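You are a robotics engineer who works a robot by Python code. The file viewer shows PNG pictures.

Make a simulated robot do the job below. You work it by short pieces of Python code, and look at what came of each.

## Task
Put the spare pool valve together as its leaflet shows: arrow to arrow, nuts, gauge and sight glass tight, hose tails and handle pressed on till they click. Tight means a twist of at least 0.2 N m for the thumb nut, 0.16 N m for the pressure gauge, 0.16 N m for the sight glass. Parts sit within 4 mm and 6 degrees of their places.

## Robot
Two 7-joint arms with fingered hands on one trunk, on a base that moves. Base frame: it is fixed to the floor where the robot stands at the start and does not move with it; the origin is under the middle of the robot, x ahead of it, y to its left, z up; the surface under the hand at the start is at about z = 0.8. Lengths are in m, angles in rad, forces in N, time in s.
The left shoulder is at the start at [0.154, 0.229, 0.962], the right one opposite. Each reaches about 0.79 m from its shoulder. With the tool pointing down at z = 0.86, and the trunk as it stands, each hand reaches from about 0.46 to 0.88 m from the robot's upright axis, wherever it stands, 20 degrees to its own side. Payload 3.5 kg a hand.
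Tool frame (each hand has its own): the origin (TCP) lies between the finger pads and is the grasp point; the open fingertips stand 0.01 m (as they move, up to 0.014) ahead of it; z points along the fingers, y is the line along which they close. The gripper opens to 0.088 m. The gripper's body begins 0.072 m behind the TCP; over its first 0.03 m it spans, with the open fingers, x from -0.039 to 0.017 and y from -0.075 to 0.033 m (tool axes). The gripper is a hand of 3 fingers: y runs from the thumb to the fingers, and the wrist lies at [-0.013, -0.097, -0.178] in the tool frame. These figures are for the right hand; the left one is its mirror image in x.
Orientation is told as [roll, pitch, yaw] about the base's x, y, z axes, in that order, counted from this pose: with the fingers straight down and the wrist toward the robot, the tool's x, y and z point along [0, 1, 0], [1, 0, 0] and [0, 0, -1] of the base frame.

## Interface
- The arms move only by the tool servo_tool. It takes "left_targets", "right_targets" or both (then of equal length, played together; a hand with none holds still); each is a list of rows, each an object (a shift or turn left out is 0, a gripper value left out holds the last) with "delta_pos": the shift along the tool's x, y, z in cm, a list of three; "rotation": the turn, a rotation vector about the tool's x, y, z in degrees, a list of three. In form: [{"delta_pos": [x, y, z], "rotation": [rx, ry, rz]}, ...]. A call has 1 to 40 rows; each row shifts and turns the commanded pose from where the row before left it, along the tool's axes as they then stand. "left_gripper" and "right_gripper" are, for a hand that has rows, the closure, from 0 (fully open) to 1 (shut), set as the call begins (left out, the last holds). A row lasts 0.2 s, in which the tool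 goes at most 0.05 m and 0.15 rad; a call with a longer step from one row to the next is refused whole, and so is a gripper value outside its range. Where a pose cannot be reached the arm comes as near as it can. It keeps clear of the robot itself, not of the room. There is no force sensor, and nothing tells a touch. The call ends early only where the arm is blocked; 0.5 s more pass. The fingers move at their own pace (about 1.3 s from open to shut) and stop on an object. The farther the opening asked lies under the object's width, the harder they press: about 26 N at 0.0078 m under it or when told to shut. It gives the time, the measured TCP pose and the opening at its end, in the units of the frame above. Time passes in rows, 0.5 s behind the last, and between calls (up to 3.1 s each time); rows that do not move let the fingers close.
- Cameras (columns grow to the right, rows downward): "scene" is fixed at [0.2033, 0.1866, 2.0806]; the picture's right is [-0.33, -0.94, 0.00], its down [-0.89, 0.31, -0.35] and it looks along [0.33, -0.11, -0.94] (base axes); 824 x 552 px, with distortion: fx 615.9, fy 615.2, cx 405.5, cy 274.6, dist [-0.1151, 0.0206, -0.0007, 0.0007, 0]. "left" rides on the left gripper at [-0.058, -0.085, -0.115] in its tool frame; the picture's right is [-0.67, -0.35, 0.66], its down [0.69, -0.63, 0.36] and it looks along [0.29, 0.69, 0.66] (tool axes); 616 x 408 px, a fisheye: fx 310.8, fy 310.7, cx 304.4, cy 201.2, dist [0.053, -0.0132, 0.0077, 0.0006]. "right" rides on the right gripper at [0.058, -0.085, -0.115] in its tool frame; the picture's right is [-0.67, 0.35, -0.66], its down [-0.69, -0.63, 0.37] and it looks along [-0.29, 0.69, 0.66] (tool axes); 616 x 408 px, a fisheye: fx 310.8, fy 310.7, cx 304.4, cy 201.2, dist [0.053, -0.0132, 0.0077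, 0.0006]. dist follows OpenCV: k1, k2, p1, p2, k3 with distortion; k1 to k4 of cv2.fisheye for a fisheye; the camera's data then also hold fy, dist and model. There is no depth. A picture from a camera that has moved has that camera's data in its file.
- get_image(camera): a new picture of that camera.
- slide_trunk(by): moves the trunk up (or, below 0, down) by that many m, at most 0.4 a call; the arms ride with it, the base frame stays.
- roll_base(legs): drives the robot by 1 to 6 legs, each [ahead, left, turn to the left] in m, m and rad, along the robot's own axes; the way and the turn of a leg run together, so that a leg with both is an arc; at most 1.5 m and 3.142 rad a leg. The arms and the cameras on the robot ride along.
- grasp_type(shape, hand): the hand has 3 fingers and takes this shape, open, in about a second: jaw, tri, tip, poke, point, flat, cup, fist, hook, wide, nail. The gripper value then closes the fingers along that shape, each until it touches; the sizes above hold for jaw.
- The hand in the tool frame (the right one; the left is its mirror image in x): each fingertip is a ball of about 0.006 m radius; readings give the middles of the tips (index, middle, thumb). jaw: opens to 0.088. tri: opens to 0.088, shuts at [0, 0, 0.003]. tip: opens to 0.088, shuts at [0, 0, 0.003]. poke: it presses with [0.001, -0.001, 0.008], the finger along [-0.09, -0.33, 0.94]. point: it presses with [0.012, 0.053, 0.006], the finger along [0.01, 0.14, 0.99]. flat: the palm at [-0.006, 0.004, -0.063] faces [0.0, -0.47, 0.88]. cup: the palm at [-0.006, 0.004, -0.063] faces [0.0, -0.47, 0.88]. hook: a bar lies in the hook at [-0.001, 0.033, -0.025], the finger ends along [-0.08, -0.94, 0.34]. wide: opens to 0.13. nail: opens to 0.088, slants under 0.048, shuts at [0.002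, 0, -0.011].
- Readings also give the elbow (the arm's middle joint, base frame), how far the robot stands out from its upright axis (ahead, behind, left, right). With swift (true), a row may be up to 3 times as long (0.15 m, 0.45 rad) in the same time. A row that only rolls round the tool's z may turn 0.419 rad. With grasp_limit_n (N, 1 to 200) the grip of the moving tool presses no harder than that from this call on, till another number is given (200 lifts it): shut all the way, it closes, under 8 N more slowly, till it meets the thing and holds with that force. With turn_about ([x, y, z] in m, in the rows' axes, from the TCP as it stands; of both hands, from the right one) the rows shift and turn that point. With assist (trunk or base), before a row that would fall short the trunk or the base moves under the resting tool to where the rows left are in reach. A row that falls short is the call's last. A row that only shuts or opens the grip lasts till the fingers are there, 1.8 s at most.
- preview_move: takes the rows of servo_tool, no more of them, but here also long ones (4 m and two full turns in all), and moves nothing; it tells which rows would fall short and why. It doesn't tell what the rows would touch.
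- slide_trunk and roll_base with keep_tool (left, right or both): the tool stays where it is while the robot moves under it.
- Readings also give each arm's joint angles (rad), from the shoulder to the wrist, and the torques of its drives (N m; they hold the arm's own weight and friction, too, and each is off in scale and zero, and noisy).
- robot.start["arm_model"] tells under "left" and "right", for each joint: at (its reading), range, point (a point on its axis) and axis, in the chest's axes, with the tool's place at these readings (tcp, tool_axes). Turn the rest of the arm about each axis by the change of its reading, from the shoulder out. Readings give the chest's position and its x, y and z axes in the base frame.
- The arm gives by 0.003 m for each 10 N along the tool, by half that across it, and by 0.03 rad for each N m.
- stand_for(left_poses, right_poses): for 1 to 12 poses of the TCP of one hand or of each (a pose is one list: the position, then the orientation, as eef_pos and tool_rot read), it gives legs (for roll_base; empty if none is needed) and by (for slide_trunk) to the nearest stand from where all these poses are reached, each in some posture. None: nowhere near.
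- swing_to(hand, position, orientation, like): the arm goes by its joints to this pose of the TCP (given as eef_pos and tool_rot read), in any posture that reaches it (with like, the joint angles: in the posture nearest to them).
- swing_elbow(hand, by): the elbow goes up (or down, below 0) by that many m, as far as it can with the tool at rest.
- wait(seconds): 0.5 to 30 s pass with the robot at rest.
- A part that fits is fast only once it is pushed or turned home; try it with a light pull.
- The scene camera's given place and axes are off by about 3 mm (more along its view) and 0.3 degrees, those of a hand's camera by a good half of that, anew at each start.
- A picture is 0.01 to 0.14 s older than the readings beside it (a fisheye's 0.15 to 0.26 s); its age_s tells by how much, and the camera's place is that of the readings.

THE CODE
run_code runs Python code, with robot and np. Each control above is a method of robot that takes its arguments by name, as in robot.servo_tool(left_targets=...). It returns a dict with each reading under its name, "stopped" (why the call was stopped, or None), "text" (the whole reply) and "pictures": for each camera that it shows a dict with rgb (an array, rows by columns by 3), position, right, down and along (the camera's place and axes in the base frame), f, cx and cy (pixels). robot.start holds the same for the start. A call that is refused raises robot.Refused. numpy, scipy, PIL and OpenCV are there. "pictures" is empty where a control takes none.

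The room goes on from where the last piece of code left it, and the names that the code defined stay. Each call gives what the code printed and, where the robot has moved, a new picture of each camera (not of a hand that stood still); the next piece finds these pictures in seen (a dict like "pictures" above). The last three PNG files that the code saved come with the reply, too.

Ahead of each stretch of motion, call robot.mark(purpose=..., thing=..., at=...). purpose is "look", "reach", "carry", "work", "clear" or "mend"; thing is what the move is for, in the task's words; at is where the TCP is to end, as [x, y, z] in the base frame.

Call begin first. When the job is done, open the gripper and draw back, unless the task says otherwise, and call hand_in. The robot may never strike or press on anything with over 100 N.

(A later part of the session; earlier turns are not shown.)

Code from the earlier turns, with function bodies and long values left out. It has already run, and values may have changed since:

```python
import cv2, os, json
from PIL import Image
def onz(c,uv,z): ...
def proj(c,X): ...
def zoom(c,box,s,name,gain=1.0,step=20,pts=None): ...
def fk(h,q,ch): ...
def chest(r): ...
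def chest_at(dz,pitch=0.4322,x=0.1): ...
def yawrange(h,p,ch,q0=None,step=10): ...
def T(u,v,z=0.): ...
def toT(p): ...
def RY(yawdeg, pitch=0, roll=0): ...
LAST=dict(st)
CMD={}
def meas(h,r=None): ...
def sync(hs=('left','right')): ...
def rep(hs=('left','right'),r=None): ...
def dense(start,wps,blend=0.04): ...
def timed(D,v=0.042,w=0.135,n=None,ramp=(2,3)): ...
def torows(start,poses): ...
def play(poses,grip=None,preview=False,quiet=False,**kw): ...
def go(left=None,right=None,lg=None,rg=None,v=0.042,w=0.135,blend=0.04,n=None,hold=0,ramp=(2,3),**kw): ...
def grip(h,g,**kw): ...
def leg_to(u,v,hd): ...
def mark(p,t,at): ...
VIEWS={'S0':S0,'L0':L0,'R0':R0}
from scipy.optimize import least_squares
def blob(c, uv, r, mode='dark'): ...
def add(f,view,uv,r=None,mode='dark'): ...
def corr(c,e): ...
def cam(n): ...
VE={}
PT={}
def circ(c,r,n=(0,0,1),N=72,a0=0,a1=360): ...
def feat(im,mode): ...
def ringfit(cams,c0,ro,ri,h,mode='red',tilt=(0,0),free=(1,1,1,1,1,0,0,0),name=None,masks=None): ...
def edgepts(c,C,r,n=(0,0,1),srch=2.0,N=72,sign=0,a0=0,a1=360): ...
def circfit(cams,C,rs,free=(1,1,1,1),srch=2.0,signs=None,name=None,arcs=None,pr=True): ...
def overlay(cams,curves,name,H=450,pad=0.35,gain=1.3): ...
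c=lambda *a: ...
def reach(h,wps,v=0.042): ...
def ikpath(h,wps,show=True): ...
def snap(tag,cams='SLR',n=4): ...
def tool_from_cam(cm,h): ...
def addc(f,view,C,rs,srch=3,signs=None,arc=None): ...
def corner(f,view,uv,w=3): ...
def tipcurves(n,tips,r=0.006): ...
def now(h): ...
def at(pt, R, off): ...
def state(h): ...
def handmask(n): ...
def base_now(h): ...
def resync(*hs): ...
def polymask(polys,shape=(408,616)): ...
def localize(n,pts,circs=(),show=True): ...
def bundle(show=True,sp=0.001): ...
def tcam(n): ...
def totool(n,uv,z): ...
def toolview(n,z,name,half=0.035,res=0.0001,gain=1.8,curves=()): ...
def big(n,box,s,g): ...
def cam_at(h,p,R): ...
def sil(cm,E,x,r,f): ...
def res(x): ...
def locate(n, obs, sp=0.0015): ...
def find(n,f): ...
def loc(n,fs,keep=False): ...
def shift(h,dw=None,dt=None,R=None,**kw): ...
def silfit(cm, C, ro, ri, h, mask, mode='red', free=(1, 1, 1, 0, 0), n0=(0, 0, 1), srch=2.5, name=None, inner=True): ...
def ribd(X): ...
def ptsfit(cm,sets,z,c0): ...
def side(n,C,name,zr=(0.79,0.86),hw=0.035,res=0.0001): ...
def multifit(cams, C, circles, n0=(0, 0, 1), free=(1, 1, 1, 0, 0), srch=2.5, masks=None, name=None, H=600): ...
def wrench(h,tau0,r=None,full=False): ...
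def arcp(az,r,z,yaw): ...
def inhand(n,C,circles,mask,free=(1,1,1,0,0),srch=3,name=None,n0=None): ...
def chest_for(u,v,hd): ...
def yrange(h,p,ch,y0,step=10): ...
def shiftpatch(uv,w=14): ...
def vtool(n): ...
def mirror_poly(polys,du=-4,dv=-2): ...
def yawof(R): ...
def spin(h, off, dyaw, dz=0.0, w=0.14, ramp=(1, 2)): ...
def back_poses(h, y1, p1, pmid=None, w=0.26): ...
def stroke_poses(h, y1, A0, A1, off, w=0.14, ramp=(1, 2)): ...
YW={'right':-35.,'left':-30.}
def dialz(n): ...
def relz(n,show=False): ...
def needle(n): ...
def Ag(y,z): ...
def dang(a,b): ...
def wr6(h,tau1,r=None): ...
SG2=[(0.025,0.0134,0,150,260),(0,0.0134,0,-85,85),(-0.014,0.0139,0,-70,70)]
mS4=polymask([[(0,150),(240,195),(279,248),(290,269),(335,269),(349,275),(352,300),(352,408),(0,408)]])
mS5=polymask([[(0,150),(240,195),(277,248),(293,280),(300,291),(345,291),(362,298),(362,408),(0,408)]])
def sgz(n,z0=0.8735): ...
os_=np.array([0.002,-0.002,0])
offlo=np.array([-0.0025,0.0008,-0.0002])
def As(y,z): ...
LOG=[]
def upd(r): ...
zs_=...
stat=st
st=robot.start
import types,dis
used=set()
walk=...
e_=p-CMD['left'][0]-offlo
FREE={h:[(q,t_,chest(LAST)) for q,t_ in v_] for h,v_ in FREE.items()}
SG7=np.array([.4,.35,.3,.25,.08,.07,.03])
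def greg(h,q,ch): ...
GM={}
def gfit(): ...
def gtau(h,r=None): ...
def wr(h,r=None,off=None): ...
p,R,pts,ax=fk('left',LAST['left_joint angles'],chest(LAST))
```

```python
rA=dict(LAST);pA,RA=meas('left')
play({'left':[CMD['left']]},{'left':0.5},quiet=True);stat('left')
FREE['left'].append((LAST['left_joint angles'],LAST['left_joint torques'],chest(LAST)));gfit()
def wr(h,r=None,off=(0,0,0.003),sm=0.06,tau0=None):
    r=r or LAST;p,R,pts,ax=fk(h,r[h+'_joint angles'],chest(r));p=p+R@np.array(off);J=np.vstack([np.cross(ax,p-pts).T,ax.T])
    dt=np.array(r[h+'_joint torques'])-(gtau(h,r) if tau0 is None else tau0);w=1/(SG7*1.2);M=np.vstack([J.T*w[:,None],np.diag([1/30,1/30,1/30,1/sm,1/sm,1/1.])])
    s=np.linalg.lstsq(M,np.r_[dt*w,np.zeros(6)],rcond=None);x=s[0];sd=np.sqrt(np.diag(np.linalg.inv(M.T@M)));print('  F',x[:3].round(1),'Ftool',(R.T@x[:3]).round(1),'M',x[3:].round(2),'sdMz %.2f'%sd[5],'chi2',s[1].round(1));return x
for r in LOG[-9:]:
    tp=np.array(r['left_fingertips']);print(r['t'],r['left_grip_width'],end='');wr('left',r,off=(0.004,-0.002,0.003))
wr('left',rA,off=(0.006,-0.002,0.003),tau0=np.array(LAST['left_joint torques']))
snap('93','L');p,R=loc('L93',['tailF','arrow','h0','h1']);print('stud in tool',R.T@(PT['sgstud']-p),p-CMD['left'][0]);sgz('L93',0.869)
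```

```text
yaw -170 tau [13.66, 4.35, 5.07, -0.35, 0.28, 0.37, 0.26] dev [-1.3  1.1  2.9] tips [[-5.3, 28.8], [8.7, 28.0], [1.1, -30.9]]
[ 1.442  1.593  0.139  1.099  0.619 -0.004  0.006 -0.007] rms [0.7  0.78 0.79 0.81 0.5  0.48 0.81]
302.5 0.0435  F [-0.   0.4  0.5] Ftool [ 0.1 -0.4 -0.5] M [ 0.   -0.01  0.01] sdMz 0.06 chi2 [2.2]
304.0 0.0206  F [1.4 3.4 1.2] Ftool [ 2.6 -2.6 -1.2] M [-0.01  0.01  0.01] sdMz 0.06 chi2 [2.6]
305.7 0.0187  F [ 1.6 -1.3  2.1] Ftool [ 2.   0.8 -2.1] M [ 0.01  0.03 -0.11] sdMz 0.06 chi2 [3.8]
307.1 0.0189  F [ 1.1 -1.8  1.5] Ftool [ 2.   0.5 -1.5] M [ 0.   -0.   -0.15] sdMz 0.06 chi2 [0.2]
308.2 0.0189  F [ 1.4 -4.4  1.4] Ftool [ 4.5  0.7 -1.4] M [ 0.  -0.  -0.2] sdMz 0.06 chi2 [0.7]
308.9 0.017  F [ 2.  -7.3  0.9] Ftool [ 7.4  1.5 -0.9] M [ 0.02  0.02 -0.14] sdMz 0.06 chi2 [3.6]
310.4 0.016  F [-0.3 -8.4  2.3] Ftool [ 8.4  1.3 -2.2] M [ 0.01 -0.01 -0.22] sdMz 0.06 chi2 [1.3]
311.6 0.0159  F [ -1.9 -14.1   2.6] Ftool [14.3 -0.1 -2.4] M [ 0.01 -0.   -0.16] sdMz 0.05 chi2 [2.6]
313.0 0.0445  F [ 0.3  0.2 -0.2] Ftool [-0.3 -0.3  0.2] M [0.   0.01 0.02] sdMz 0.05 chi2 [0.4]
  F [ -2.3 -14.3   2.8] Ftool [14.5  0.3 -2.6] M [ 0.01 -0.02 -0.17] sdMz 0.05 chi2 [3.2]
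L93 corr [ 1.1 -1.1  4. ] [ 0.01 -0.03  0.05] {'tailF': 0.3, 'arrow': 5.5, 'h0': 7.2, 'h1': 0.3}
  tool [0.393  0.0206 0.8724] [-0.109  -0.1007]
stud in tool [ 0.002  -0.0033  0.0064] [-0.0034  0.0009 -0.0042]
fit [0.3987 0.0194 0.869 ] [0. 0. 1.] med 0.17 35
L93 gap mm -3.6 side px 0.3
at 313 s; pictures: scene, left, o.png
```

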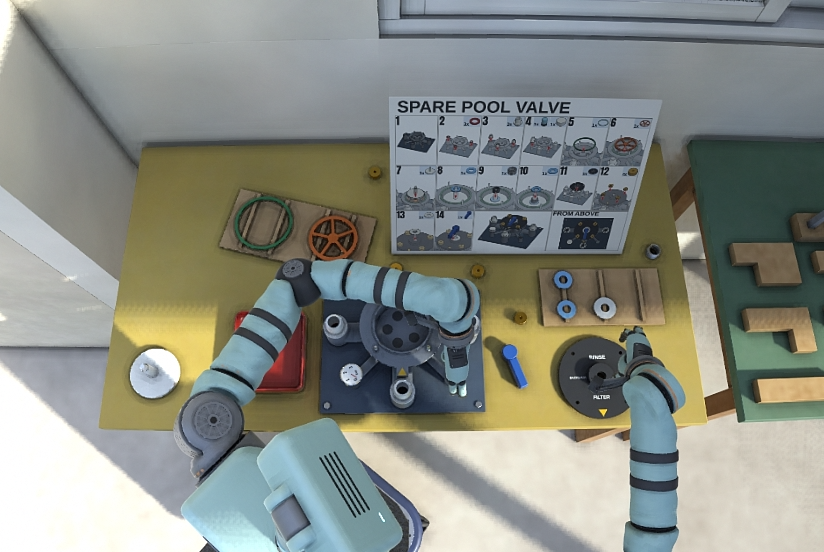

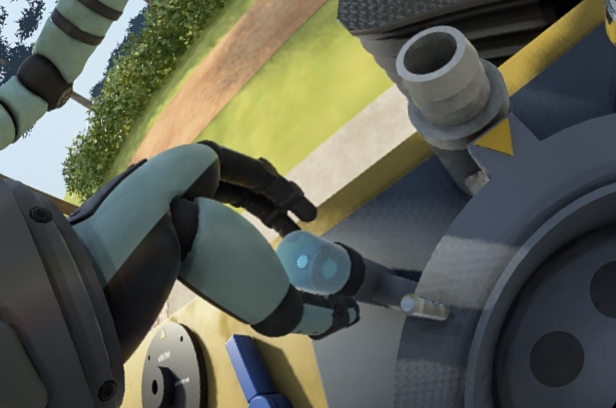

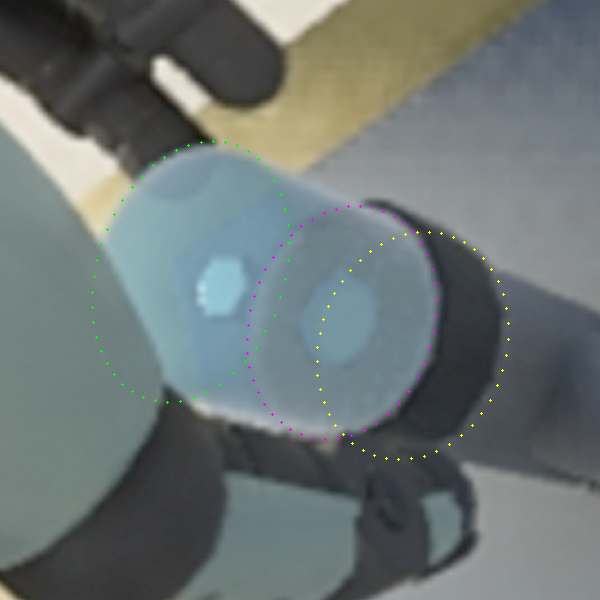

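```python
VE.pop('L93');mark('work','sight glass',PT['sgstud'])
os2=np.array([0.0005,-0.002,0]);zb=0.8655
ps=back_poses('left',-35,at(As(-35,zs_),RY(-35),os2),As(-100,zs_))
p1=at(As(-35,zb),RY(-35),os2)
# sink while the last part of the swing runs out
n_=len(ps);ps=ps[:-3]+[(p+(p1-ps[-1][0])*f,R) for (p,R),f in zip(ps[-3:],(0.25,0.6,0.9))]+[(p1,RY(-35))]
play({'left':ps},quiet=True);stat('left');upd(robot.wait(seconds=0.5));wr('left')
snap('94','L');p,R=loc('L94',['tailR','nutC','lidFL','lidNL','blue2']);print('stud in tool',R.T@(PT['sgstud']-p))
zoom(cam('L94'),(240,190,420,340),6,'z.png',1.3)
```

```text
yaw -35 tau [11.55, 4.02, 5.08, -1.11, -0.44, -0.08, 0.22] dev [-0.4  1.6  1.1] tips [[-5.3, 28.8], [8.7, 28.0], [0.0, -29.3]]
  F [-0.2 -0.1  0.5] Ftool [-0.2 -0.  -0.5] M [-0.    0.   -0.02] sdMz 0.06 chi2 [0.1]
L94 corr [ 1.  -1.7  2.1] [ 0.07  0.01 -0.03] {'tailR': 0.1, 'nutC': 0.5, 'lidFL': 1.4, 'lidNL': 4.8, 'blue2': 0.7}
  tool [0.3984 0.0144 0.8619] [-0.1019 -0.1048]
stud in tool [ 0.0002 -0.0044 -0.0041]
at 317 s; pictures: scene, left, z.png
```

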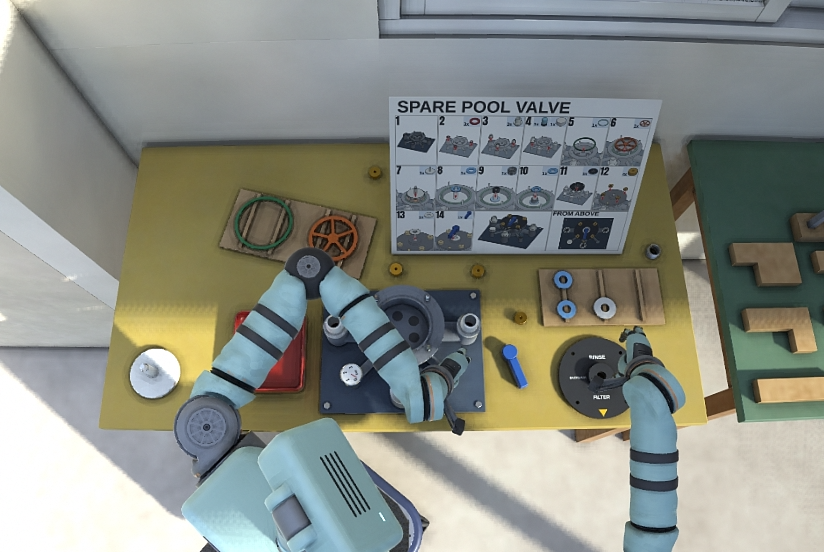

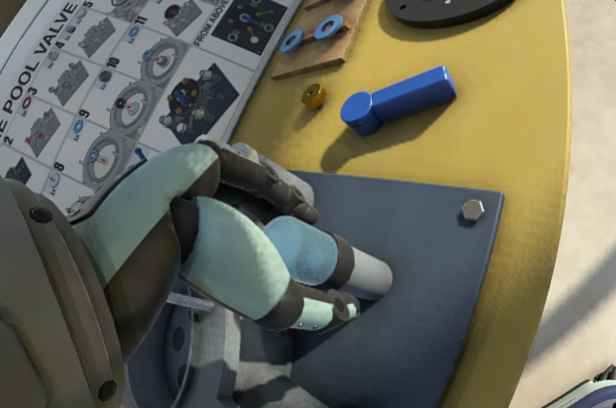

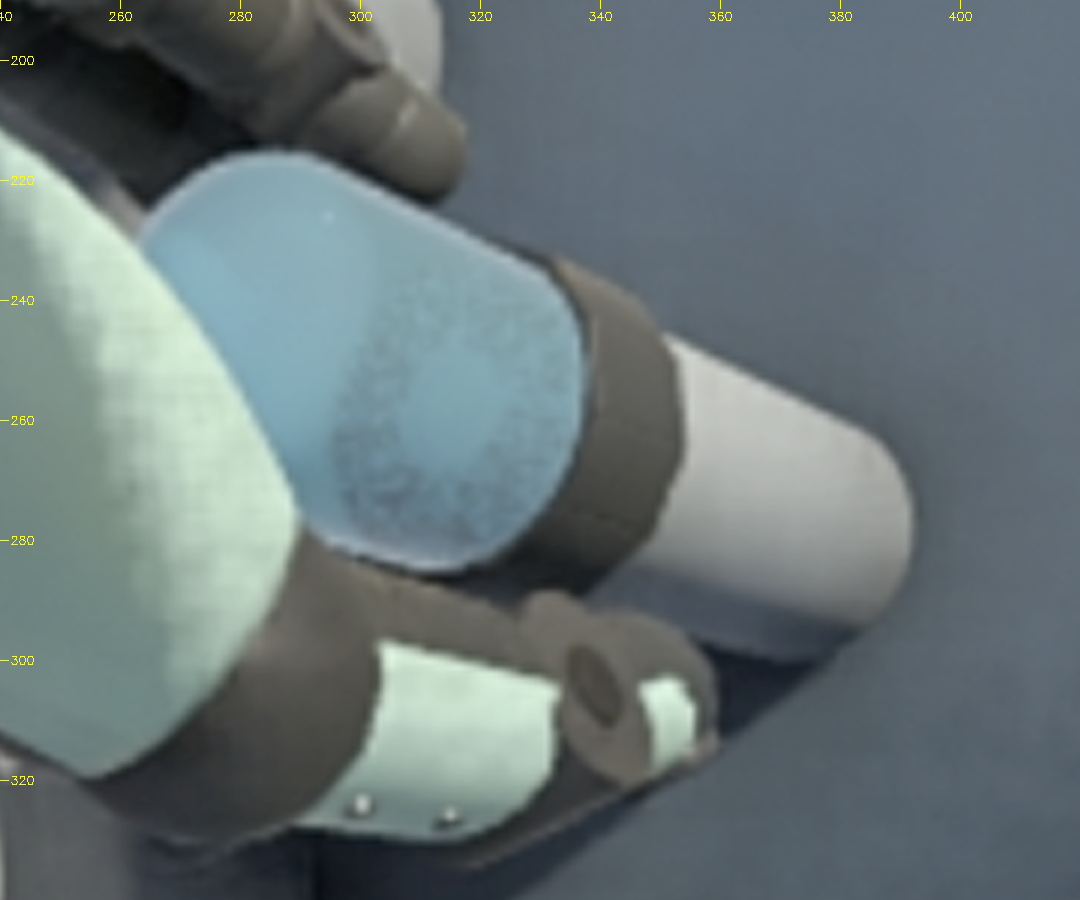

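```python
a,nn=inhand('L94',[0.0002,-0.004,-0.006],SG2,mS5,free=(1,1,1,0,0),srch=3,name='o.png')
play({'left':[CMD['left']]},{'left':1},grasp_limit_n=26,quiet=True);stat('left');wr('left',off=(0.001,-0.003,0.003))
snap('95','L')
for dy in(14,10,10):
    y0=YW['left'];r=play({'left':stroke_poses('left',y0-dy,As(y0,zb),As(y0-dy,zb),os2,w=0.09,ramp=(0,1))},quiet=True);stat('left');x_=wr('left',off=(0.001,-0.003,0.003))
    if x_[5]<-0.3 or np.linalg.norm(x_[:2])>14:break
snap('96','L')
Image.fromarray(np.hstack([big('L95',(255,205,385,315),6,1.2),big('L96',(255,205,385,315),6,1.2)])).save('z.png')
```

```text
fit [0.3972 0.0156 0.8669] [-0.     0.009  1.   ] med 0.19 60
  in hand [-0.0002 -0.0016 -0.005 ] [-0. -0. -1.]
yaw -35 tau [12.22, 3.41, 5.41, -1.01, -0.43, -0.06, 0.29] dev [-0.2  1.4  0.8] tips [[-5.1, 16.9], [8.6, 15.7], [1.5, -19.5]]
  F [-0.7  0.2  1. ] Ftool [-0.4 -0.6 -1. ] M [-0.01 -0.01  0.03] sdMz 0.06 chi2 [1.5]
yaw -49 tau [12.82, 4.26, 6.12, -1.7, -0.97, -0.15, 0.14] dev [-0.3  1.6  2.2] tips [[-11.1, 11.8], [10.2, 15.1], [-2.0, -17.1]]
  F [ 0.4 -2.6  1.4] Ftool [-0.7  2.6 -1.4] M [ 0.01  0.02 -0.2 ] sdMz 0.06 chi2 [1.5]
yaw -59 tau [12.18, 5.34, 5.81, -1.22, -0.84, -0.34, 0.13] dev [0.  0.8 2.1] tips [[-4.8, 15.2], [11.1, 15.0], [-2.9, -17.0]]
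  F [ 2.2 -0.4  2.1] Ftool [ 2.1  0.9 -2.1] M [-0.01  0.02 -0.1 ] sdMz 0.06 chi2 [4.7]
yaw -69 tau [12.24, 5.82, 5.48, -1.23, -0.54, -0.54, -0.02] dev [-0.1  0.5  2.2] tips [[-4.2, 14.0], [9.5, 14.7], [-5.3, -17.2]]
  F [4.1 1.9 2.5] Ftool [ 4.2 -1.7 -2.5] M [ 0.    0.01 -0.16] sdMz 0.06 chi2 [0.9]
at 321 s; pictures: scene, left, o.png, z.png
```

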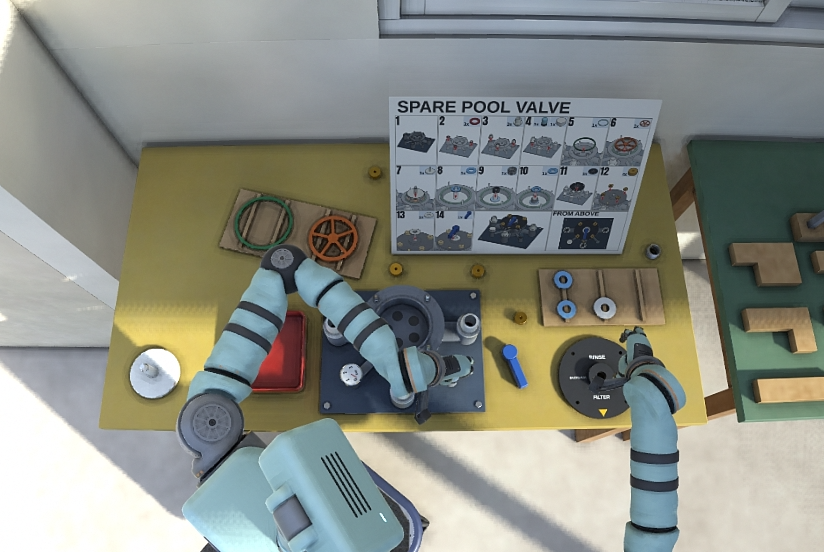

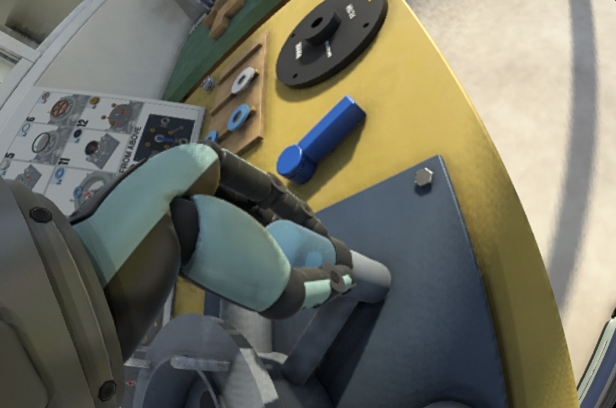

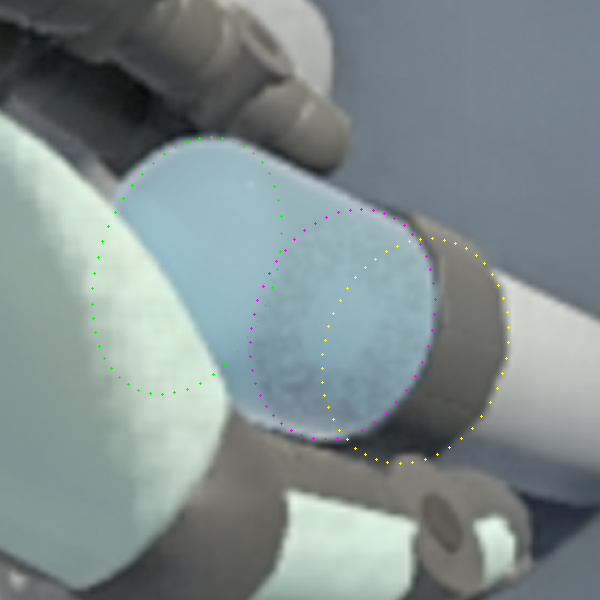

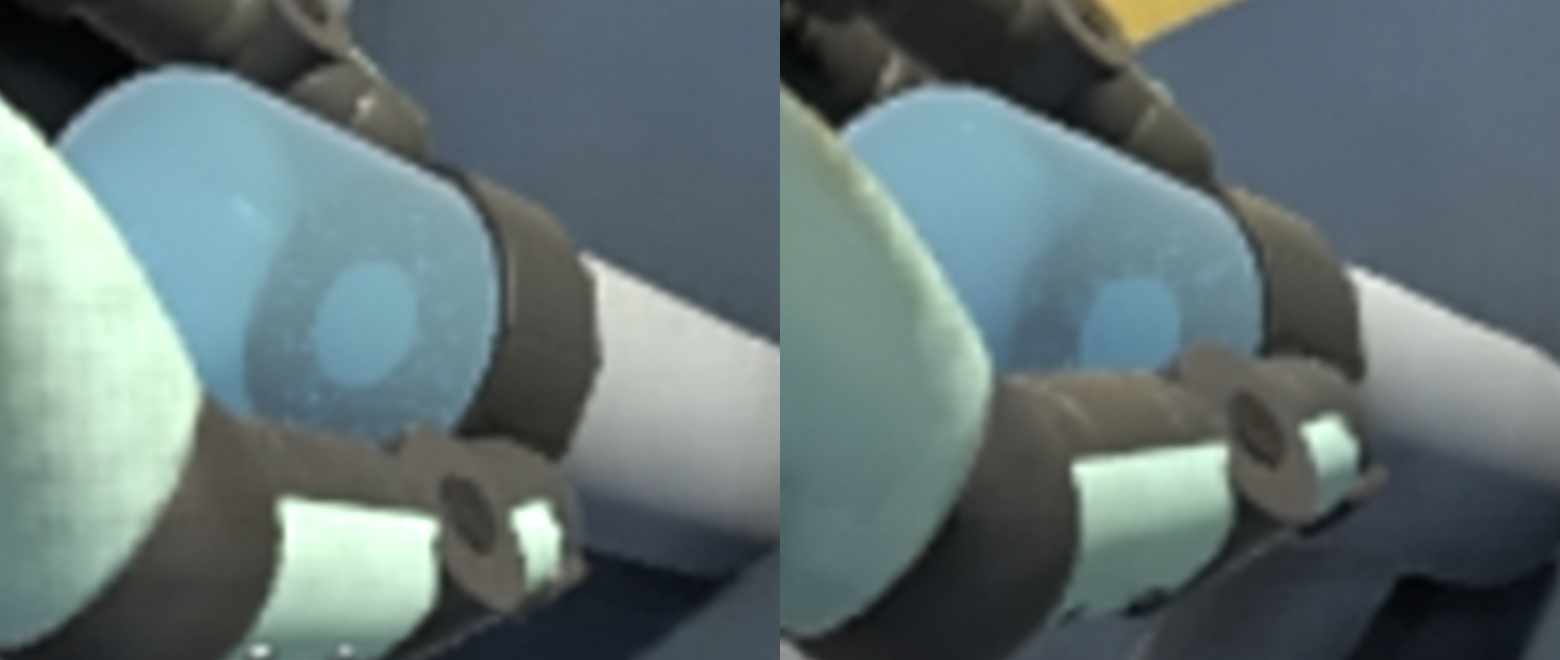

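```python
upd(robot.wait(seconds=0.5));stat('left');wr('left',off=(0.001,-0.003,0.003));snap('97','L')
def facet(n,C,z,r0,span=(-60,60),mask=None,NS=12,sign=0,show=None):
    cm=cam(n);C=np.r_[C[:2],z];dv=np.array(cm['position'])-C;az=np.degrees(np.arctan2(dv[1],dv[0]))
    e=edgepts(cm,C,r0,np.array([0,0,1.]),3.0,240,sign,0,360)
    if mask is not None:
        ei=np.round(e).astype(int);e=e[mask[ei[:,1],ei[:,0]]>0]
    P=onz(cm,e,z)[:,:2]-C[:2];th=np.degrees(np.arctan2(P[:,1],P[:,0]));k=(dang(th,az)>span[0])&(dang(th,az)<span[1]);P=P[k];best=[]
    for ph in np.arange(0,360/NS,1.):
        def res(x):
            Q=P-x[:2];t=np.degrees(np.arctan2(Q[:,1],Q[:,0]));d=(t-ph)%(360/NS)-180/NS
            return np.r_[(np.linalg.norm(Q,axis=1)*np.cos(np.radians(d))-x[2])/1e-4,(x[2]-r0)/5e-4]
        s=least_squares(res,[0,0,r0],x_scale=1e-3,loss='soft_l1');best.append((s.cost,ph))
    best=np.array(best);i=best[:,0].argmin();print(n,'phase',best[i,1],'cost %.1f max %.1f'%(best[i,0],best[:,0].max()),len(P));return best[i,1]
for n_ in['L88','L89','L90','L91','L92','L93','L94','L95','L96','L97']:
    a_,_=multifit([cam(n_)],np.r_[PT['sgstud'][:2],0.8688],SG2,free=(1,1,0,0,0),masks=[mS4],srch=4)
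    facet(n_,a_,0.855,0.0139,mask=mS4 if n_ not in('L88','L93','L94') else mS5)
```

```text
yaw -69 tau [12.25, 5.31, 5.27, -1.21, -0.5, -0.69, -0.05] dev [-0.2  0.5  2.2] tips [[-4.2, 14.0], [9.2, 14.9], [-3.9, -18.1]]
  F [4.4 2.2 2.3] Ftool [ 4.5 -2.  -2.3] M [-0.   -0.01 -0.17] sdMz 0.06 chi2 [0.9]
fit [0.3953 0.0183 0.8688] [0. 0. 1.] med 0.39 39
L88 phase 5.0 cost 59.6 max 156.6 64
fit [0.396  0.0176 0.8688] [0. 0. 1.] med 0.12 36
L89 phase 5.0 cost 57.7 max 96.3 62
fit [0.3978 0.0182 0.8688] [0. 0. 1.] med 0.36 36
L90 phase 29.0 cost 34.9 max 160.2 65
fit [0.3979 0.0174 0.8688] [0. 0. 1.] med 0.36 37
L91 phase 0.0 cost 49.6 max 132.7 60
fit [0.3967 0.0177 0.8688] [0. 0. 1.] med 0.3 30
L92 phase 23.0 cost 76.5 max 118.0 54
fit [0.3988 0.0179 0.8688] [0. 0. 1.] med 0.4 41
L93 phase 24.0 cost 40.7 max 111.3 66
fit [0.3961 0.0159 0.8688] [0. 0. 1.] med 0.24 36
L94 phase 24.0 cost 82.6 max 174.3 79
fit [0.3962 0.0187 0.8688] [0. 0. 1.] med 0.22 36
L95 phase 25.0 cost 43.2 max 114.0 49
fit [0.3964 0.0184 0.8688] [0. 0. 1.] med 0.23 28
L96 phase 22.0 cost 88.6 max 147.6 43
fit [0.3964 0.0187 0.8688] [0. 0. 1.] med 0.19 29
L97 phase 23.0 cost 96.0 max 135.8 43
at 322 s; pictures: scene
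```

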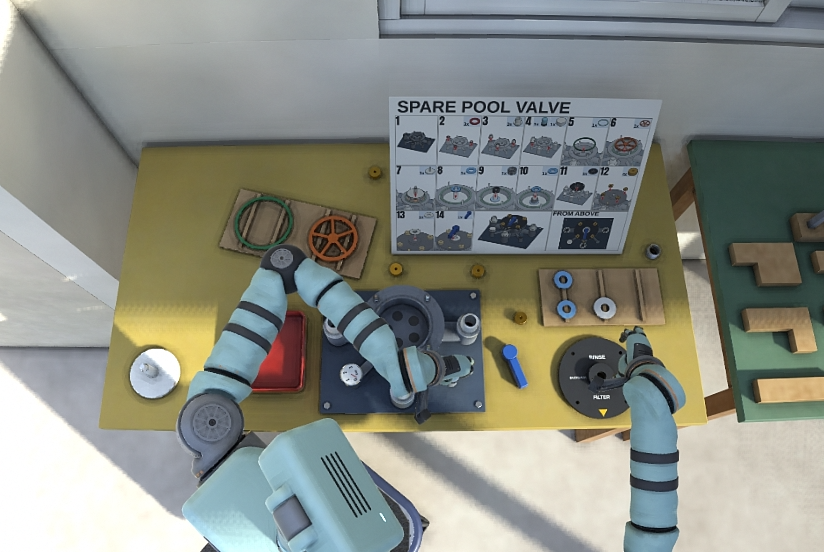

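```python
def twist(h,dy,piv,dt=(0,0,0),w=0.08):
    cp,cR=CMD[h];A=cp+cR@np.array(piv)
    r=play({h:stroke_poses(h,YW[h]-dy,A,A+cR@np.array(dt),piv,w=w,ramp=(0,1))},quiet=True);stat(h);return r
twist('left',10,(0,0.014,0));x_=wr('left',off=(-0.001,-0.002,0.003))
snap('98','L')
Image.fromarray(np.hstack([big('L97',(255,205,385,315),6,1.2),big('L98',(255,205,385,315),6,1.2)])).save('z.png')
```

```text
yaw -79 tau [12.74, 9.89, 6.58, -3.04, -1.33, -1.69, -0.36] dev [-2.3  1.1  2.5] tips [[-4.2, 14.0], [9.2, 14.9], [-5.1, -16.9]]
  F [11.7  2.1  5.7] Ftool [11.4 -3.4 -5.8] M [ 0.01  0.04 -0.32] sdMz 0.06 chi2 [7.]
at 323 s; pictures: scene, left, z.png
```

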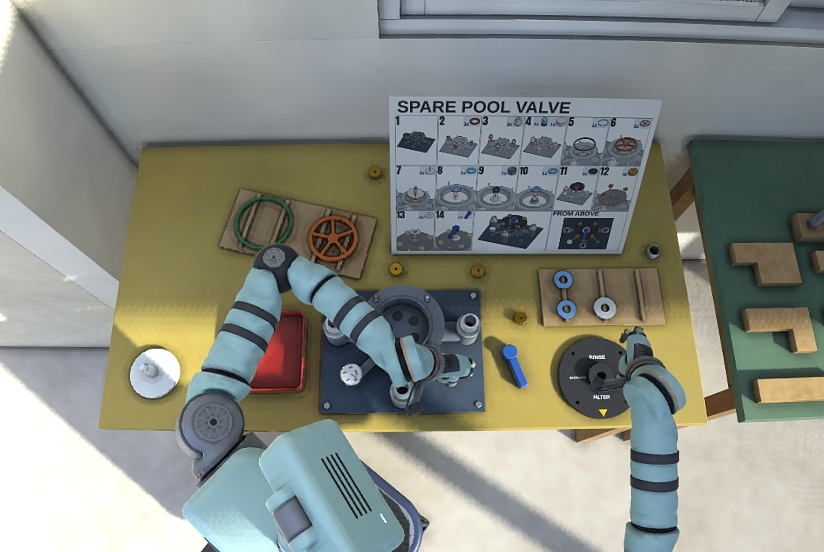

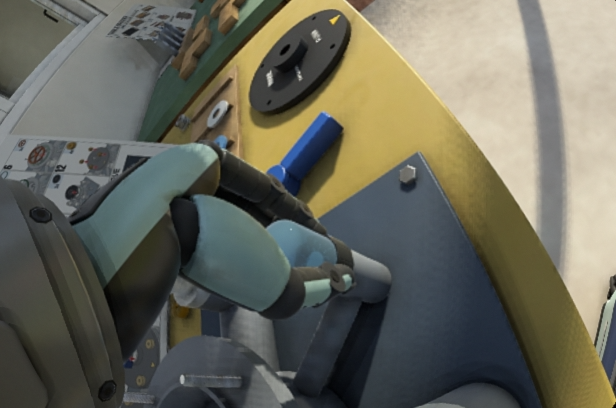

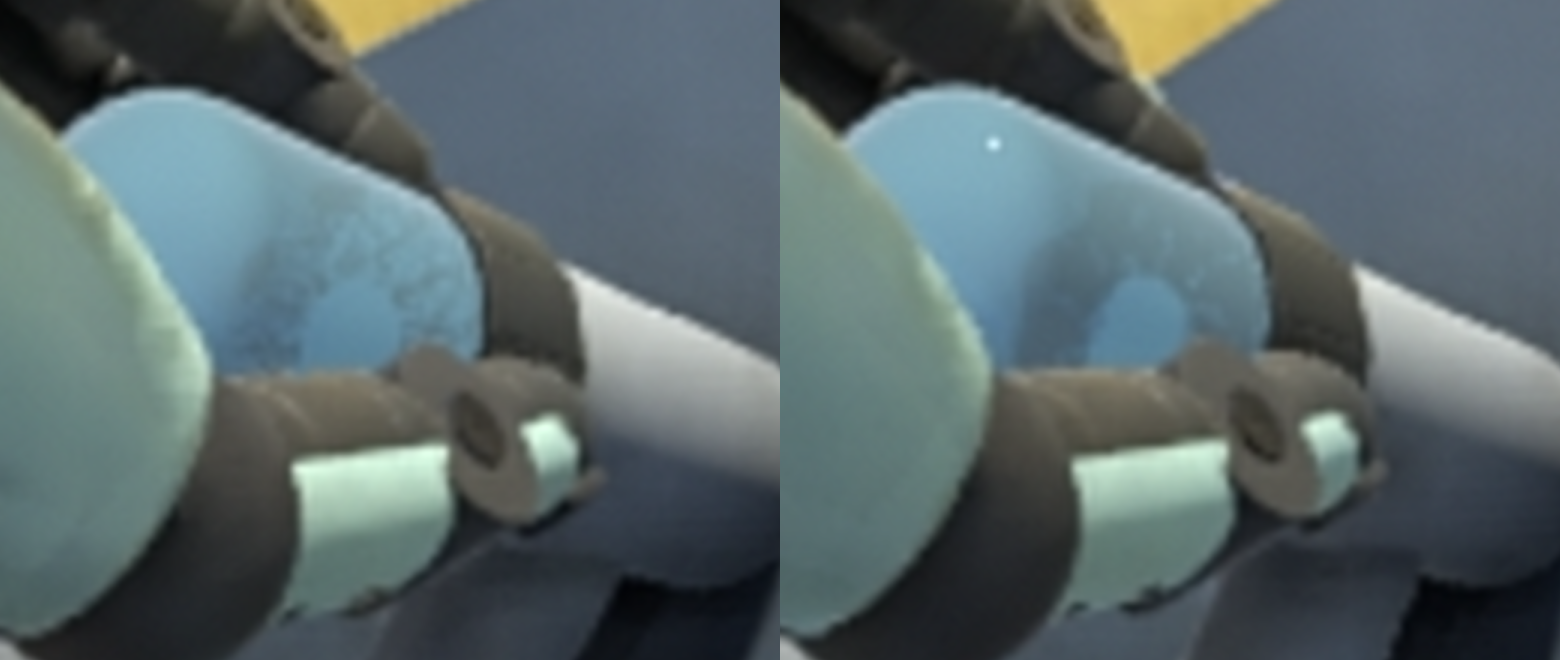

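```python
rA=dict(LAST);mark('clear','sight glass',PT['sgstud']+[0,0,0.1])
play({'left':[CMD['left']]},{'left':0.5},quiet=True);stat('left')
wr('left',rA,off=(-0.001,-0.002,0.003),tau0=np.array(LAST['left_joint torques']))
FREE['left'].append((LAST['left_joint angles'],LAST['left_joint torques'],chest(LAST)))
snap('99','SL')
a_,_=multifit([cam('L99')],np.r_[PT['sgstud'][:2],0.8688],SG2,free=(1,1,0,0,0),masks=[mS5],srch=4);facet('L99',a_,0.855,0.0139,mask=mS5)
print(sorted(VIEWS.keys()))
zoom(cam('S99'),(210,175,390,290),7,'z.png',1.2)
zoom(cam('L83'),(380,0,616,408),3,'z2.png',1.7)
```

```text
yaw -79 tau [12.13, 3.65, 5.38, -0.83, -0.25, 0.24, 0.22] dev [1.  1.3 2.1] tips [[-5.0, 29.4], [8.1, 27.4], [0.1, -28.9]]
  F [11.7  1.9  5.2] Ftool [11.4 -3.2 -5.3] M [ 0.    0.04 -0.29] sdMz 0.06 chi2 [8.3]
fit [0.3972 0.0194 0.8688] [0. 0. 1.] med 0.33 65
L99 phase 18.0 cost 55.8 max 127.9 76
['L0', 'L1', 'L12', 'L13', 'L16', 'L2', 'L21', 'L22', 'L23', 'L27', 'L28', 'L29', 'L30', 'L34', 'L35', 'L36', 'L37', 'L4', 'L40', 'L41', 'L42', 'L43', 'L44', 'L45', 'L46', 'L47', 'L48', 'L49', 'L5', 'L6', 'L76', 'L77', 'L78', 'L79', 'L80', 'L81', 'L82', 'L83', 'L84', 'L85', 'L86', 'L87', 'L88', 'L89', 'L90', 'L91', 'L92', 'L93', 'L94', 'L95', 'L96', 'L97', 'L98', 'L99', 'R0', 'R1', 'R10', 'R11', 'R12', 'R13', 'R14', 'R15', 'R16', 'R17', 'R18', 'R19', 'R2', 'R20', 'R21', 'R22', 'R23', 'R24', 'R25', 'R26', 'R27', 'R28', 'R29', 'R3', 'R30', 'R31', 'R32', 'R33', 'R34', 'R35', 'R36', 'R37', 'R38', 'R39', 'R4', 'R40', 'R44', 'R47', 'R48', 'R49', 'R5', 'R50', 'R51', 'R52', 'R53', 'R54', 'R55', 'R56', 'R57', 'R58', 'R59', 'R6', 'R60', 'R61', 'R62', 'R63', 'R64', 'R65', 'R66', 'R67', 'R68', 'R69', 'R7', 'R70', 'R71', 'R72', 'R73', 'R74', 'R75', 'R8', 'R9', 'S0', 'S1', 'S12', 'S13', 'S15', 'S16', 'S2',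 'S21', 'S24', 'S27', 'S31', 'S34', 'S38', 'S4', 'S40', 'S44', 'S48', 'S49', 'S54', 'S79', 'S9', 'S99']
at 324 s; pictures: scene, left, z.png, z2.png
```

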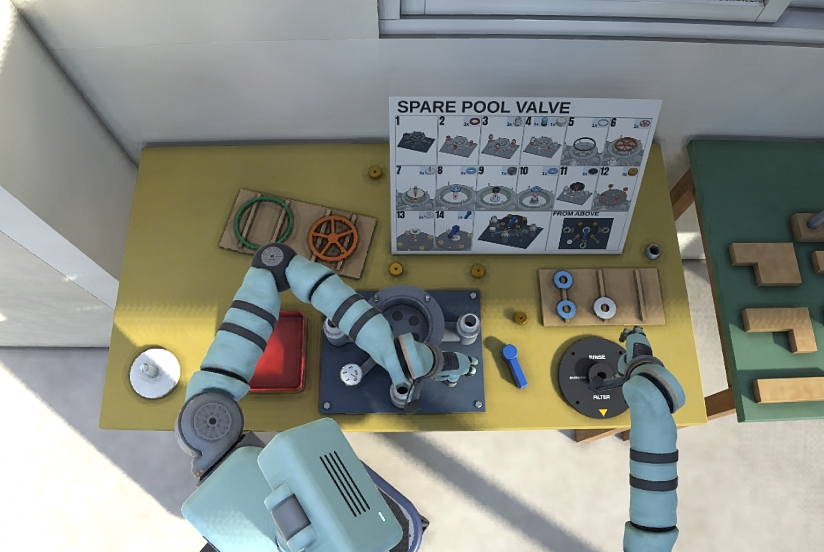

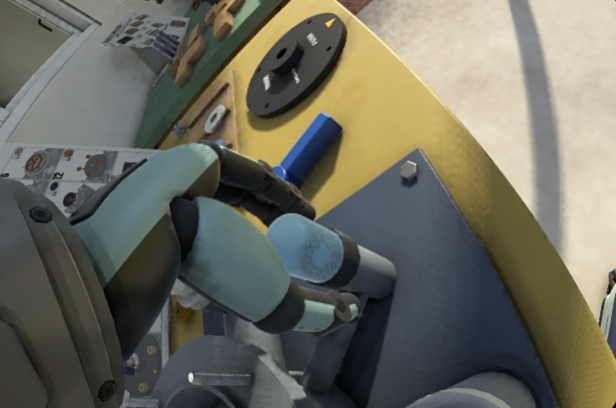

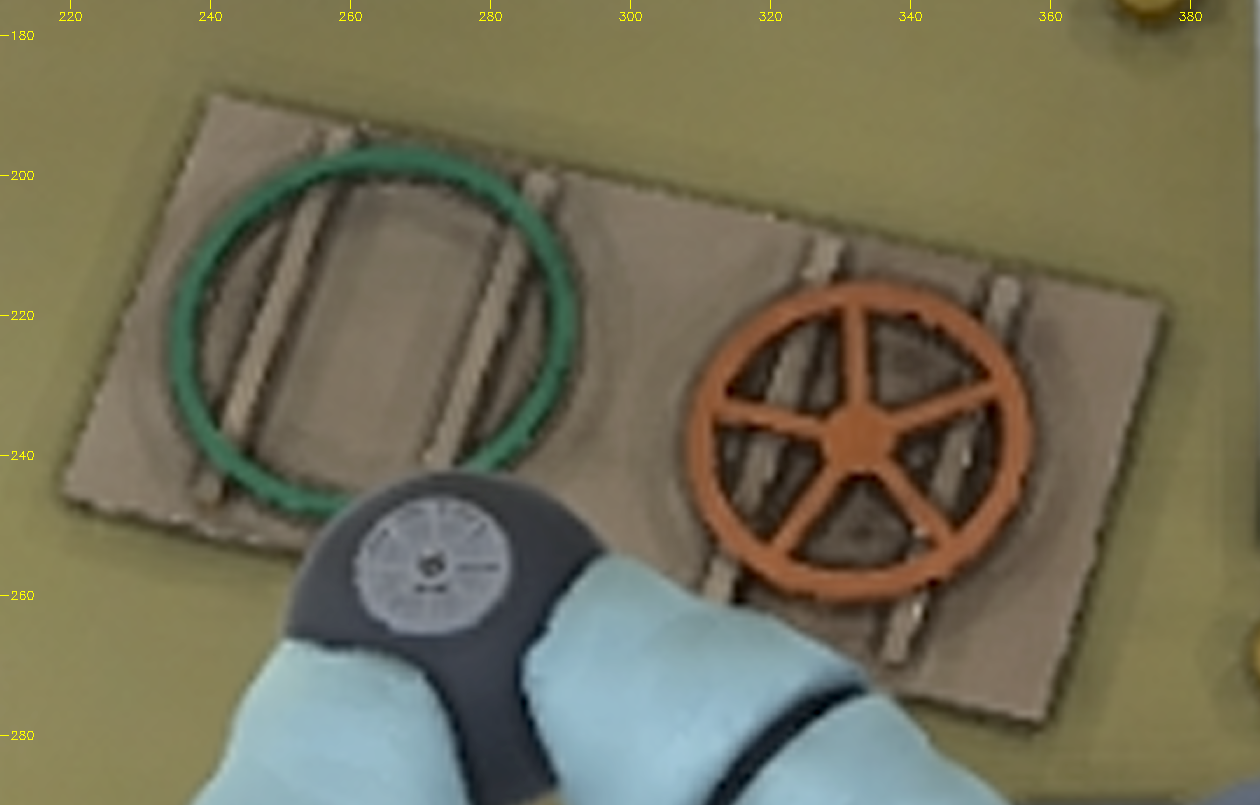

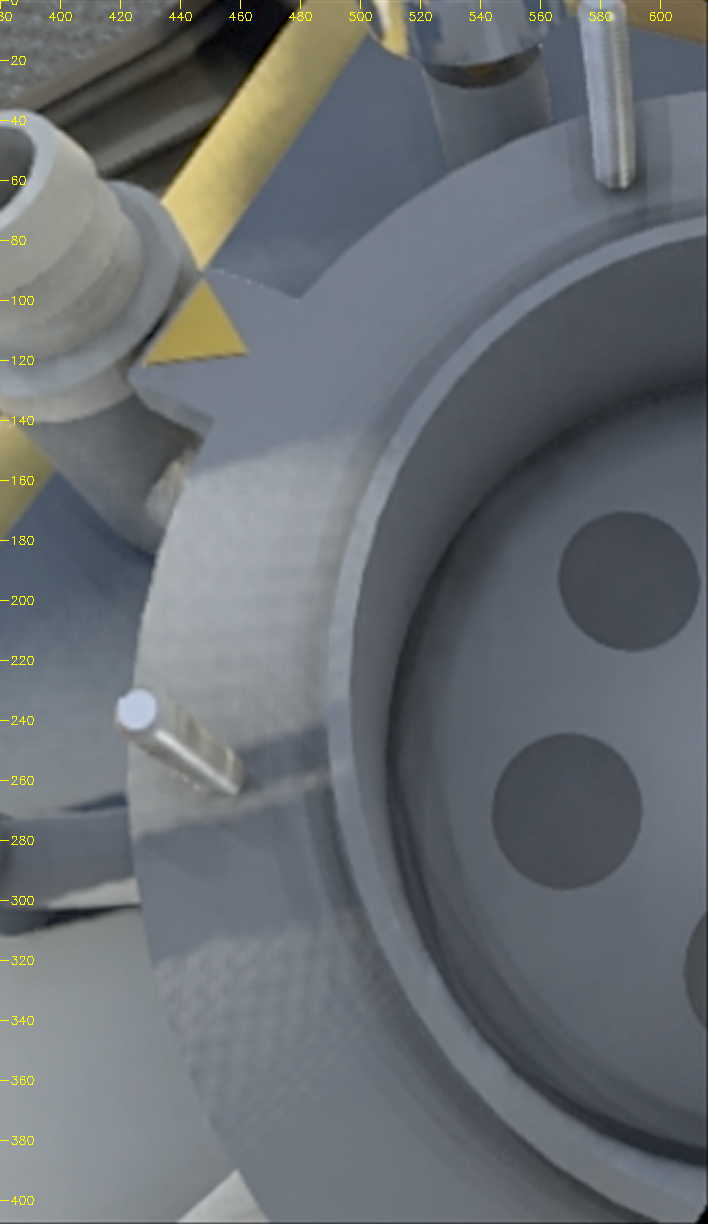

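```python
rr=dict(LAST);rr['right_joint angles']=[1.641,0.419,-1.189,2.047,1.506,-1.344,0.977];rr['right_joint torques']=[12.81,7.05,9.81,-1.15,-1.06,-1.24,-0.05];wr('right',rr)
rr['right_joint angles']=[1.71,0.379,-1.244,2.101,1.407,-1.536,1.518];rr['right_joint torques']=[12.93,12.05,7.34,-3.42,-1.84,-3.86,-0.36];wr('right',rr)
def leafP(v,s):  # s up along the sheet
    z=0.818+s/np.hypot(1,0.57);return T(0.184+0.57*(z-0.818),v,z)
def leaf(n,v0,v1,s0,s1,res=0.0002):
    vs=np.arange(v0,v1,-res);ss=np.arange(s1,s0,-res);o=leafP(0,0);ev=leafP(1,0)-o;es=leafP(0,1)-o
    P=o+ss[:,None,None]*es+vs[None,:,None]*ev;uv=proj(cam(n),P.reshape(-1,3)).reshape(len(ss),len(vs),2).astype('f')
    return cv2.remap(VIEWS[n]['rgb'],uv[...,0],uv[...,1],cv2.INTER_LANCZOS4)
sc=[]
P6=leafP(-0.45,0.25)
for n_ in VIEWS:
    cm=cam(n_);d=P6-cm['position'];
    if d@cm['along']<0.3*np.linalg.norm(d):continue
    uv=proj(cm,np.array([P6,leafP(-0.44,0.25),leafP(-0.45,0.26)]));H_,W_=cm['rgb'].shape[:2]
    if 20<uv[0,0]<W_-20 and 20<uv[0,1]<H_-20:sc.append((round(abs(np.cross(np.r_[uv[1]-uv[0],0],np.r_[uv[2]-uv[0],0])[2])**.5,1),n_,uv[0].round()))
print(sorted(sc,key=lambda x:-x[0])[:15])
Image.fromarray(leaf('S99',0.02,-0.51,0,0.37,0.0004)).save('z.png')
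```

```text
F [-2.3 -8.4  2.8] Ftool [-6.9 -5.3 -2.9] M [-0.   -0.01 -0.29] sdMz 0.06 chi2 [3.9]
  F [ -4.6 -19.7   1.6] Ftool [-19.4  -5.5  -1.8] M [-0.05 -0.03 -0.43] sdMz 0.06 chi2 [12.9]
[(np.float64(7.7), 'R0', array([386., 213.])), (np.float64(5.7), 'R40', array([529., 232.])), (np.float64(5.7), 'R44', array([529., 231.])), (np.float64(5.7), 'R47', array([529., 233.])), (np.float64(5.6), 'R1', array([379., 101.])), (np.float64(5.5), 'R34', array([591., 302.])), (np.float64(4.8), 'R4', array([504.,  63.])), (np.float64(4.8), 'R5', array([503.,  63.])), (np.float64(4.7), 'S0', array([624., 149.])), (np.float64(4.7), 'S1', array([624., 149.])), (np.float64(4.7), 'S2', array([624., 149.])), (np.float64(4.7), 'S4', array([624., 149.])), (np.float64(4.7), 'R6', array([512.,  62.])), (np.float64(4.7), 'R7', array([514.,  61.])), (np.float64(4.7), 'R8', array([515.,  61.]))]
at 324 s; pictures: z.png
```

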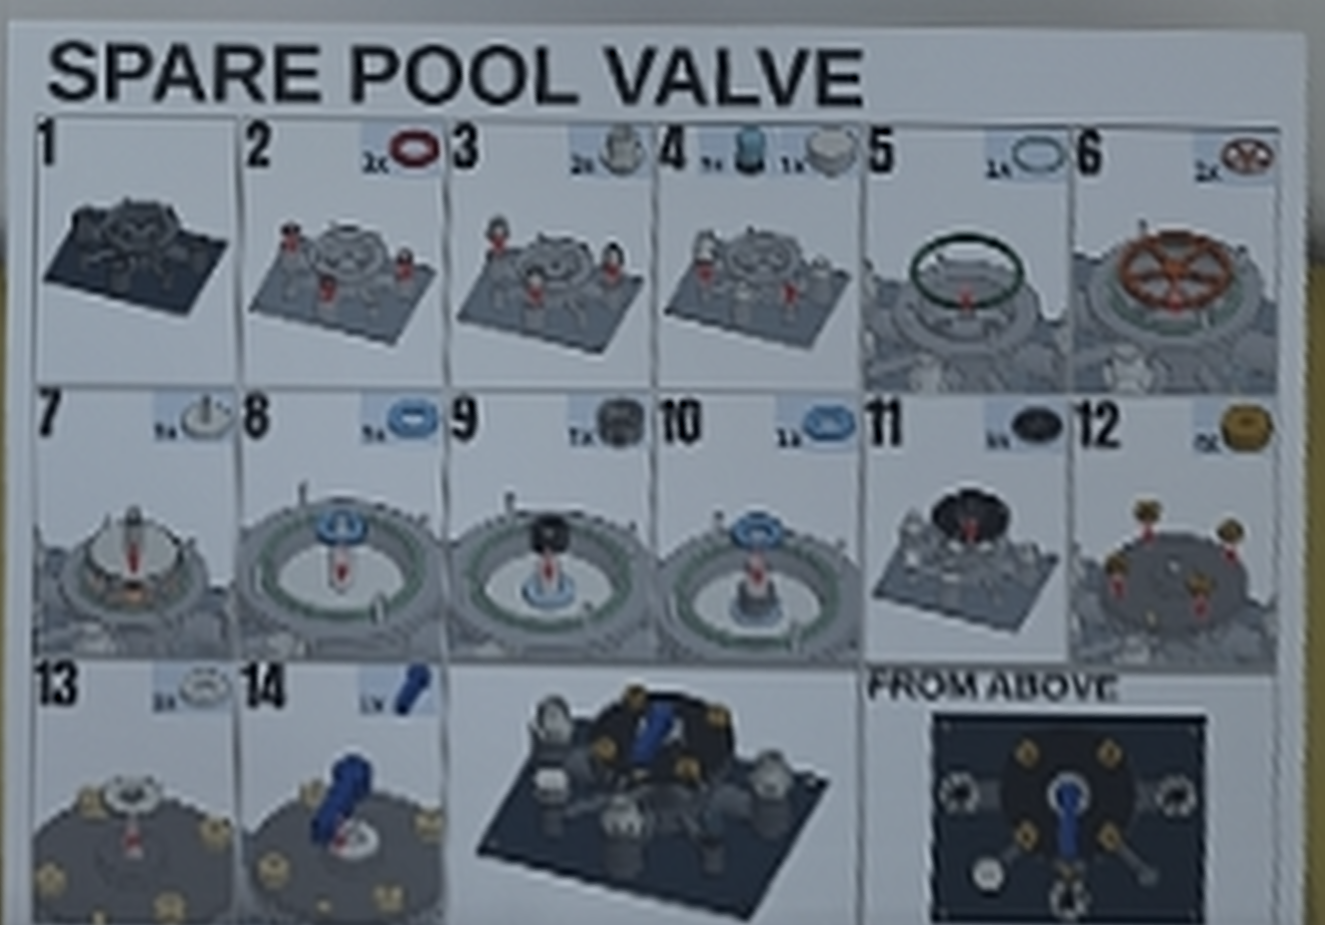

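```python
a1=leaf('R0',-0.32,-0.50,0.20,0.33,0.00025);a2=leaf('R40',-0.32,-0.50,0.20,0.33,0.00025)
Image.fromarray(np.clip(np.hstack([a1,a2])*1.5,0,255).astype(np.uint8)).save('z.png')
sc=[]
for n_ in VIEWS:
    cm=cam(n_);P7=leafP(-0.035,0.145);d=P7-cm['position']
    if d@cm['along']<0.3*np.linalg.norm(d):continue
    uv=proj(cm,np.array([P7,leafP(-0.025,0.145),leafP(-0.035,0.155)]));H_,W_=cm['rgb'].shape[:2]
    if 20<uv[0,0]<W_-20 and 20<uv[0,1]<H_-20:sc.append((float(round(abs(np.cross(np.r_[uv[1]-uv[0],0],np.r_[uv[2]-uv[0],0])[2])**.5,1)),n_,uv[0].round()))
sc=sorted(sc,key=lambda x:-x[0]);print(sc[:25])
Image.fromarray(np.clip(np.hstack([leaf(n_,0.01,-0.08,0.09,0.22,0.00025) for _,n_,_ in sc[:12:3]])*1.5,0,255).astype(np.uint8)).save('z2.png')
```

```text
[(8.4, 'R36', array([417.,  54.])), (8.4, 'R37', array([418.,  55.])), (8.3, 'R34', array([402.,  62.])), (8.3, 'R35', array([413.,  57.])), (7.8, 'R23', array([536., 293.])), (7.8, 'L96', array([ 40., 375.])), (7.8, 'L97', array([ 40., 375.])), (7.7, 'R21', array([533., 297.])), (7.7, 'R22', array([535., 295.])), (7.5, 'R24', array([433.,  45.])), (7.4, 'R25', array([456.,  31.])), (7.4, 'R26', array([460.,  28.])), (7.2, 'R28', array([548., 384.])), (7.2, 'R29', array([550., 385.])), (7.2, 'R30', array([551., 386.])), (7.1, 'L0', array([399., 114.])), (7.1, 'R12', array([549., 362.])), (7.1, 'R13', array([554., 360.])), (7.1, 'R14', array([556., 358.])), (7.1, 'R15', array([556., 359.])), (7.1, 'L89', array([ 64., 285.])), (6.8, 'L94', array([ 74., 214.])), (6.8, 'L95', array([ 75., 213.])), (6.7, 'R73', array([544., 290.])), (6.7, 'L79', array([123., 163.]))]
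at 324 s; pictures: z.png, z2.png
```

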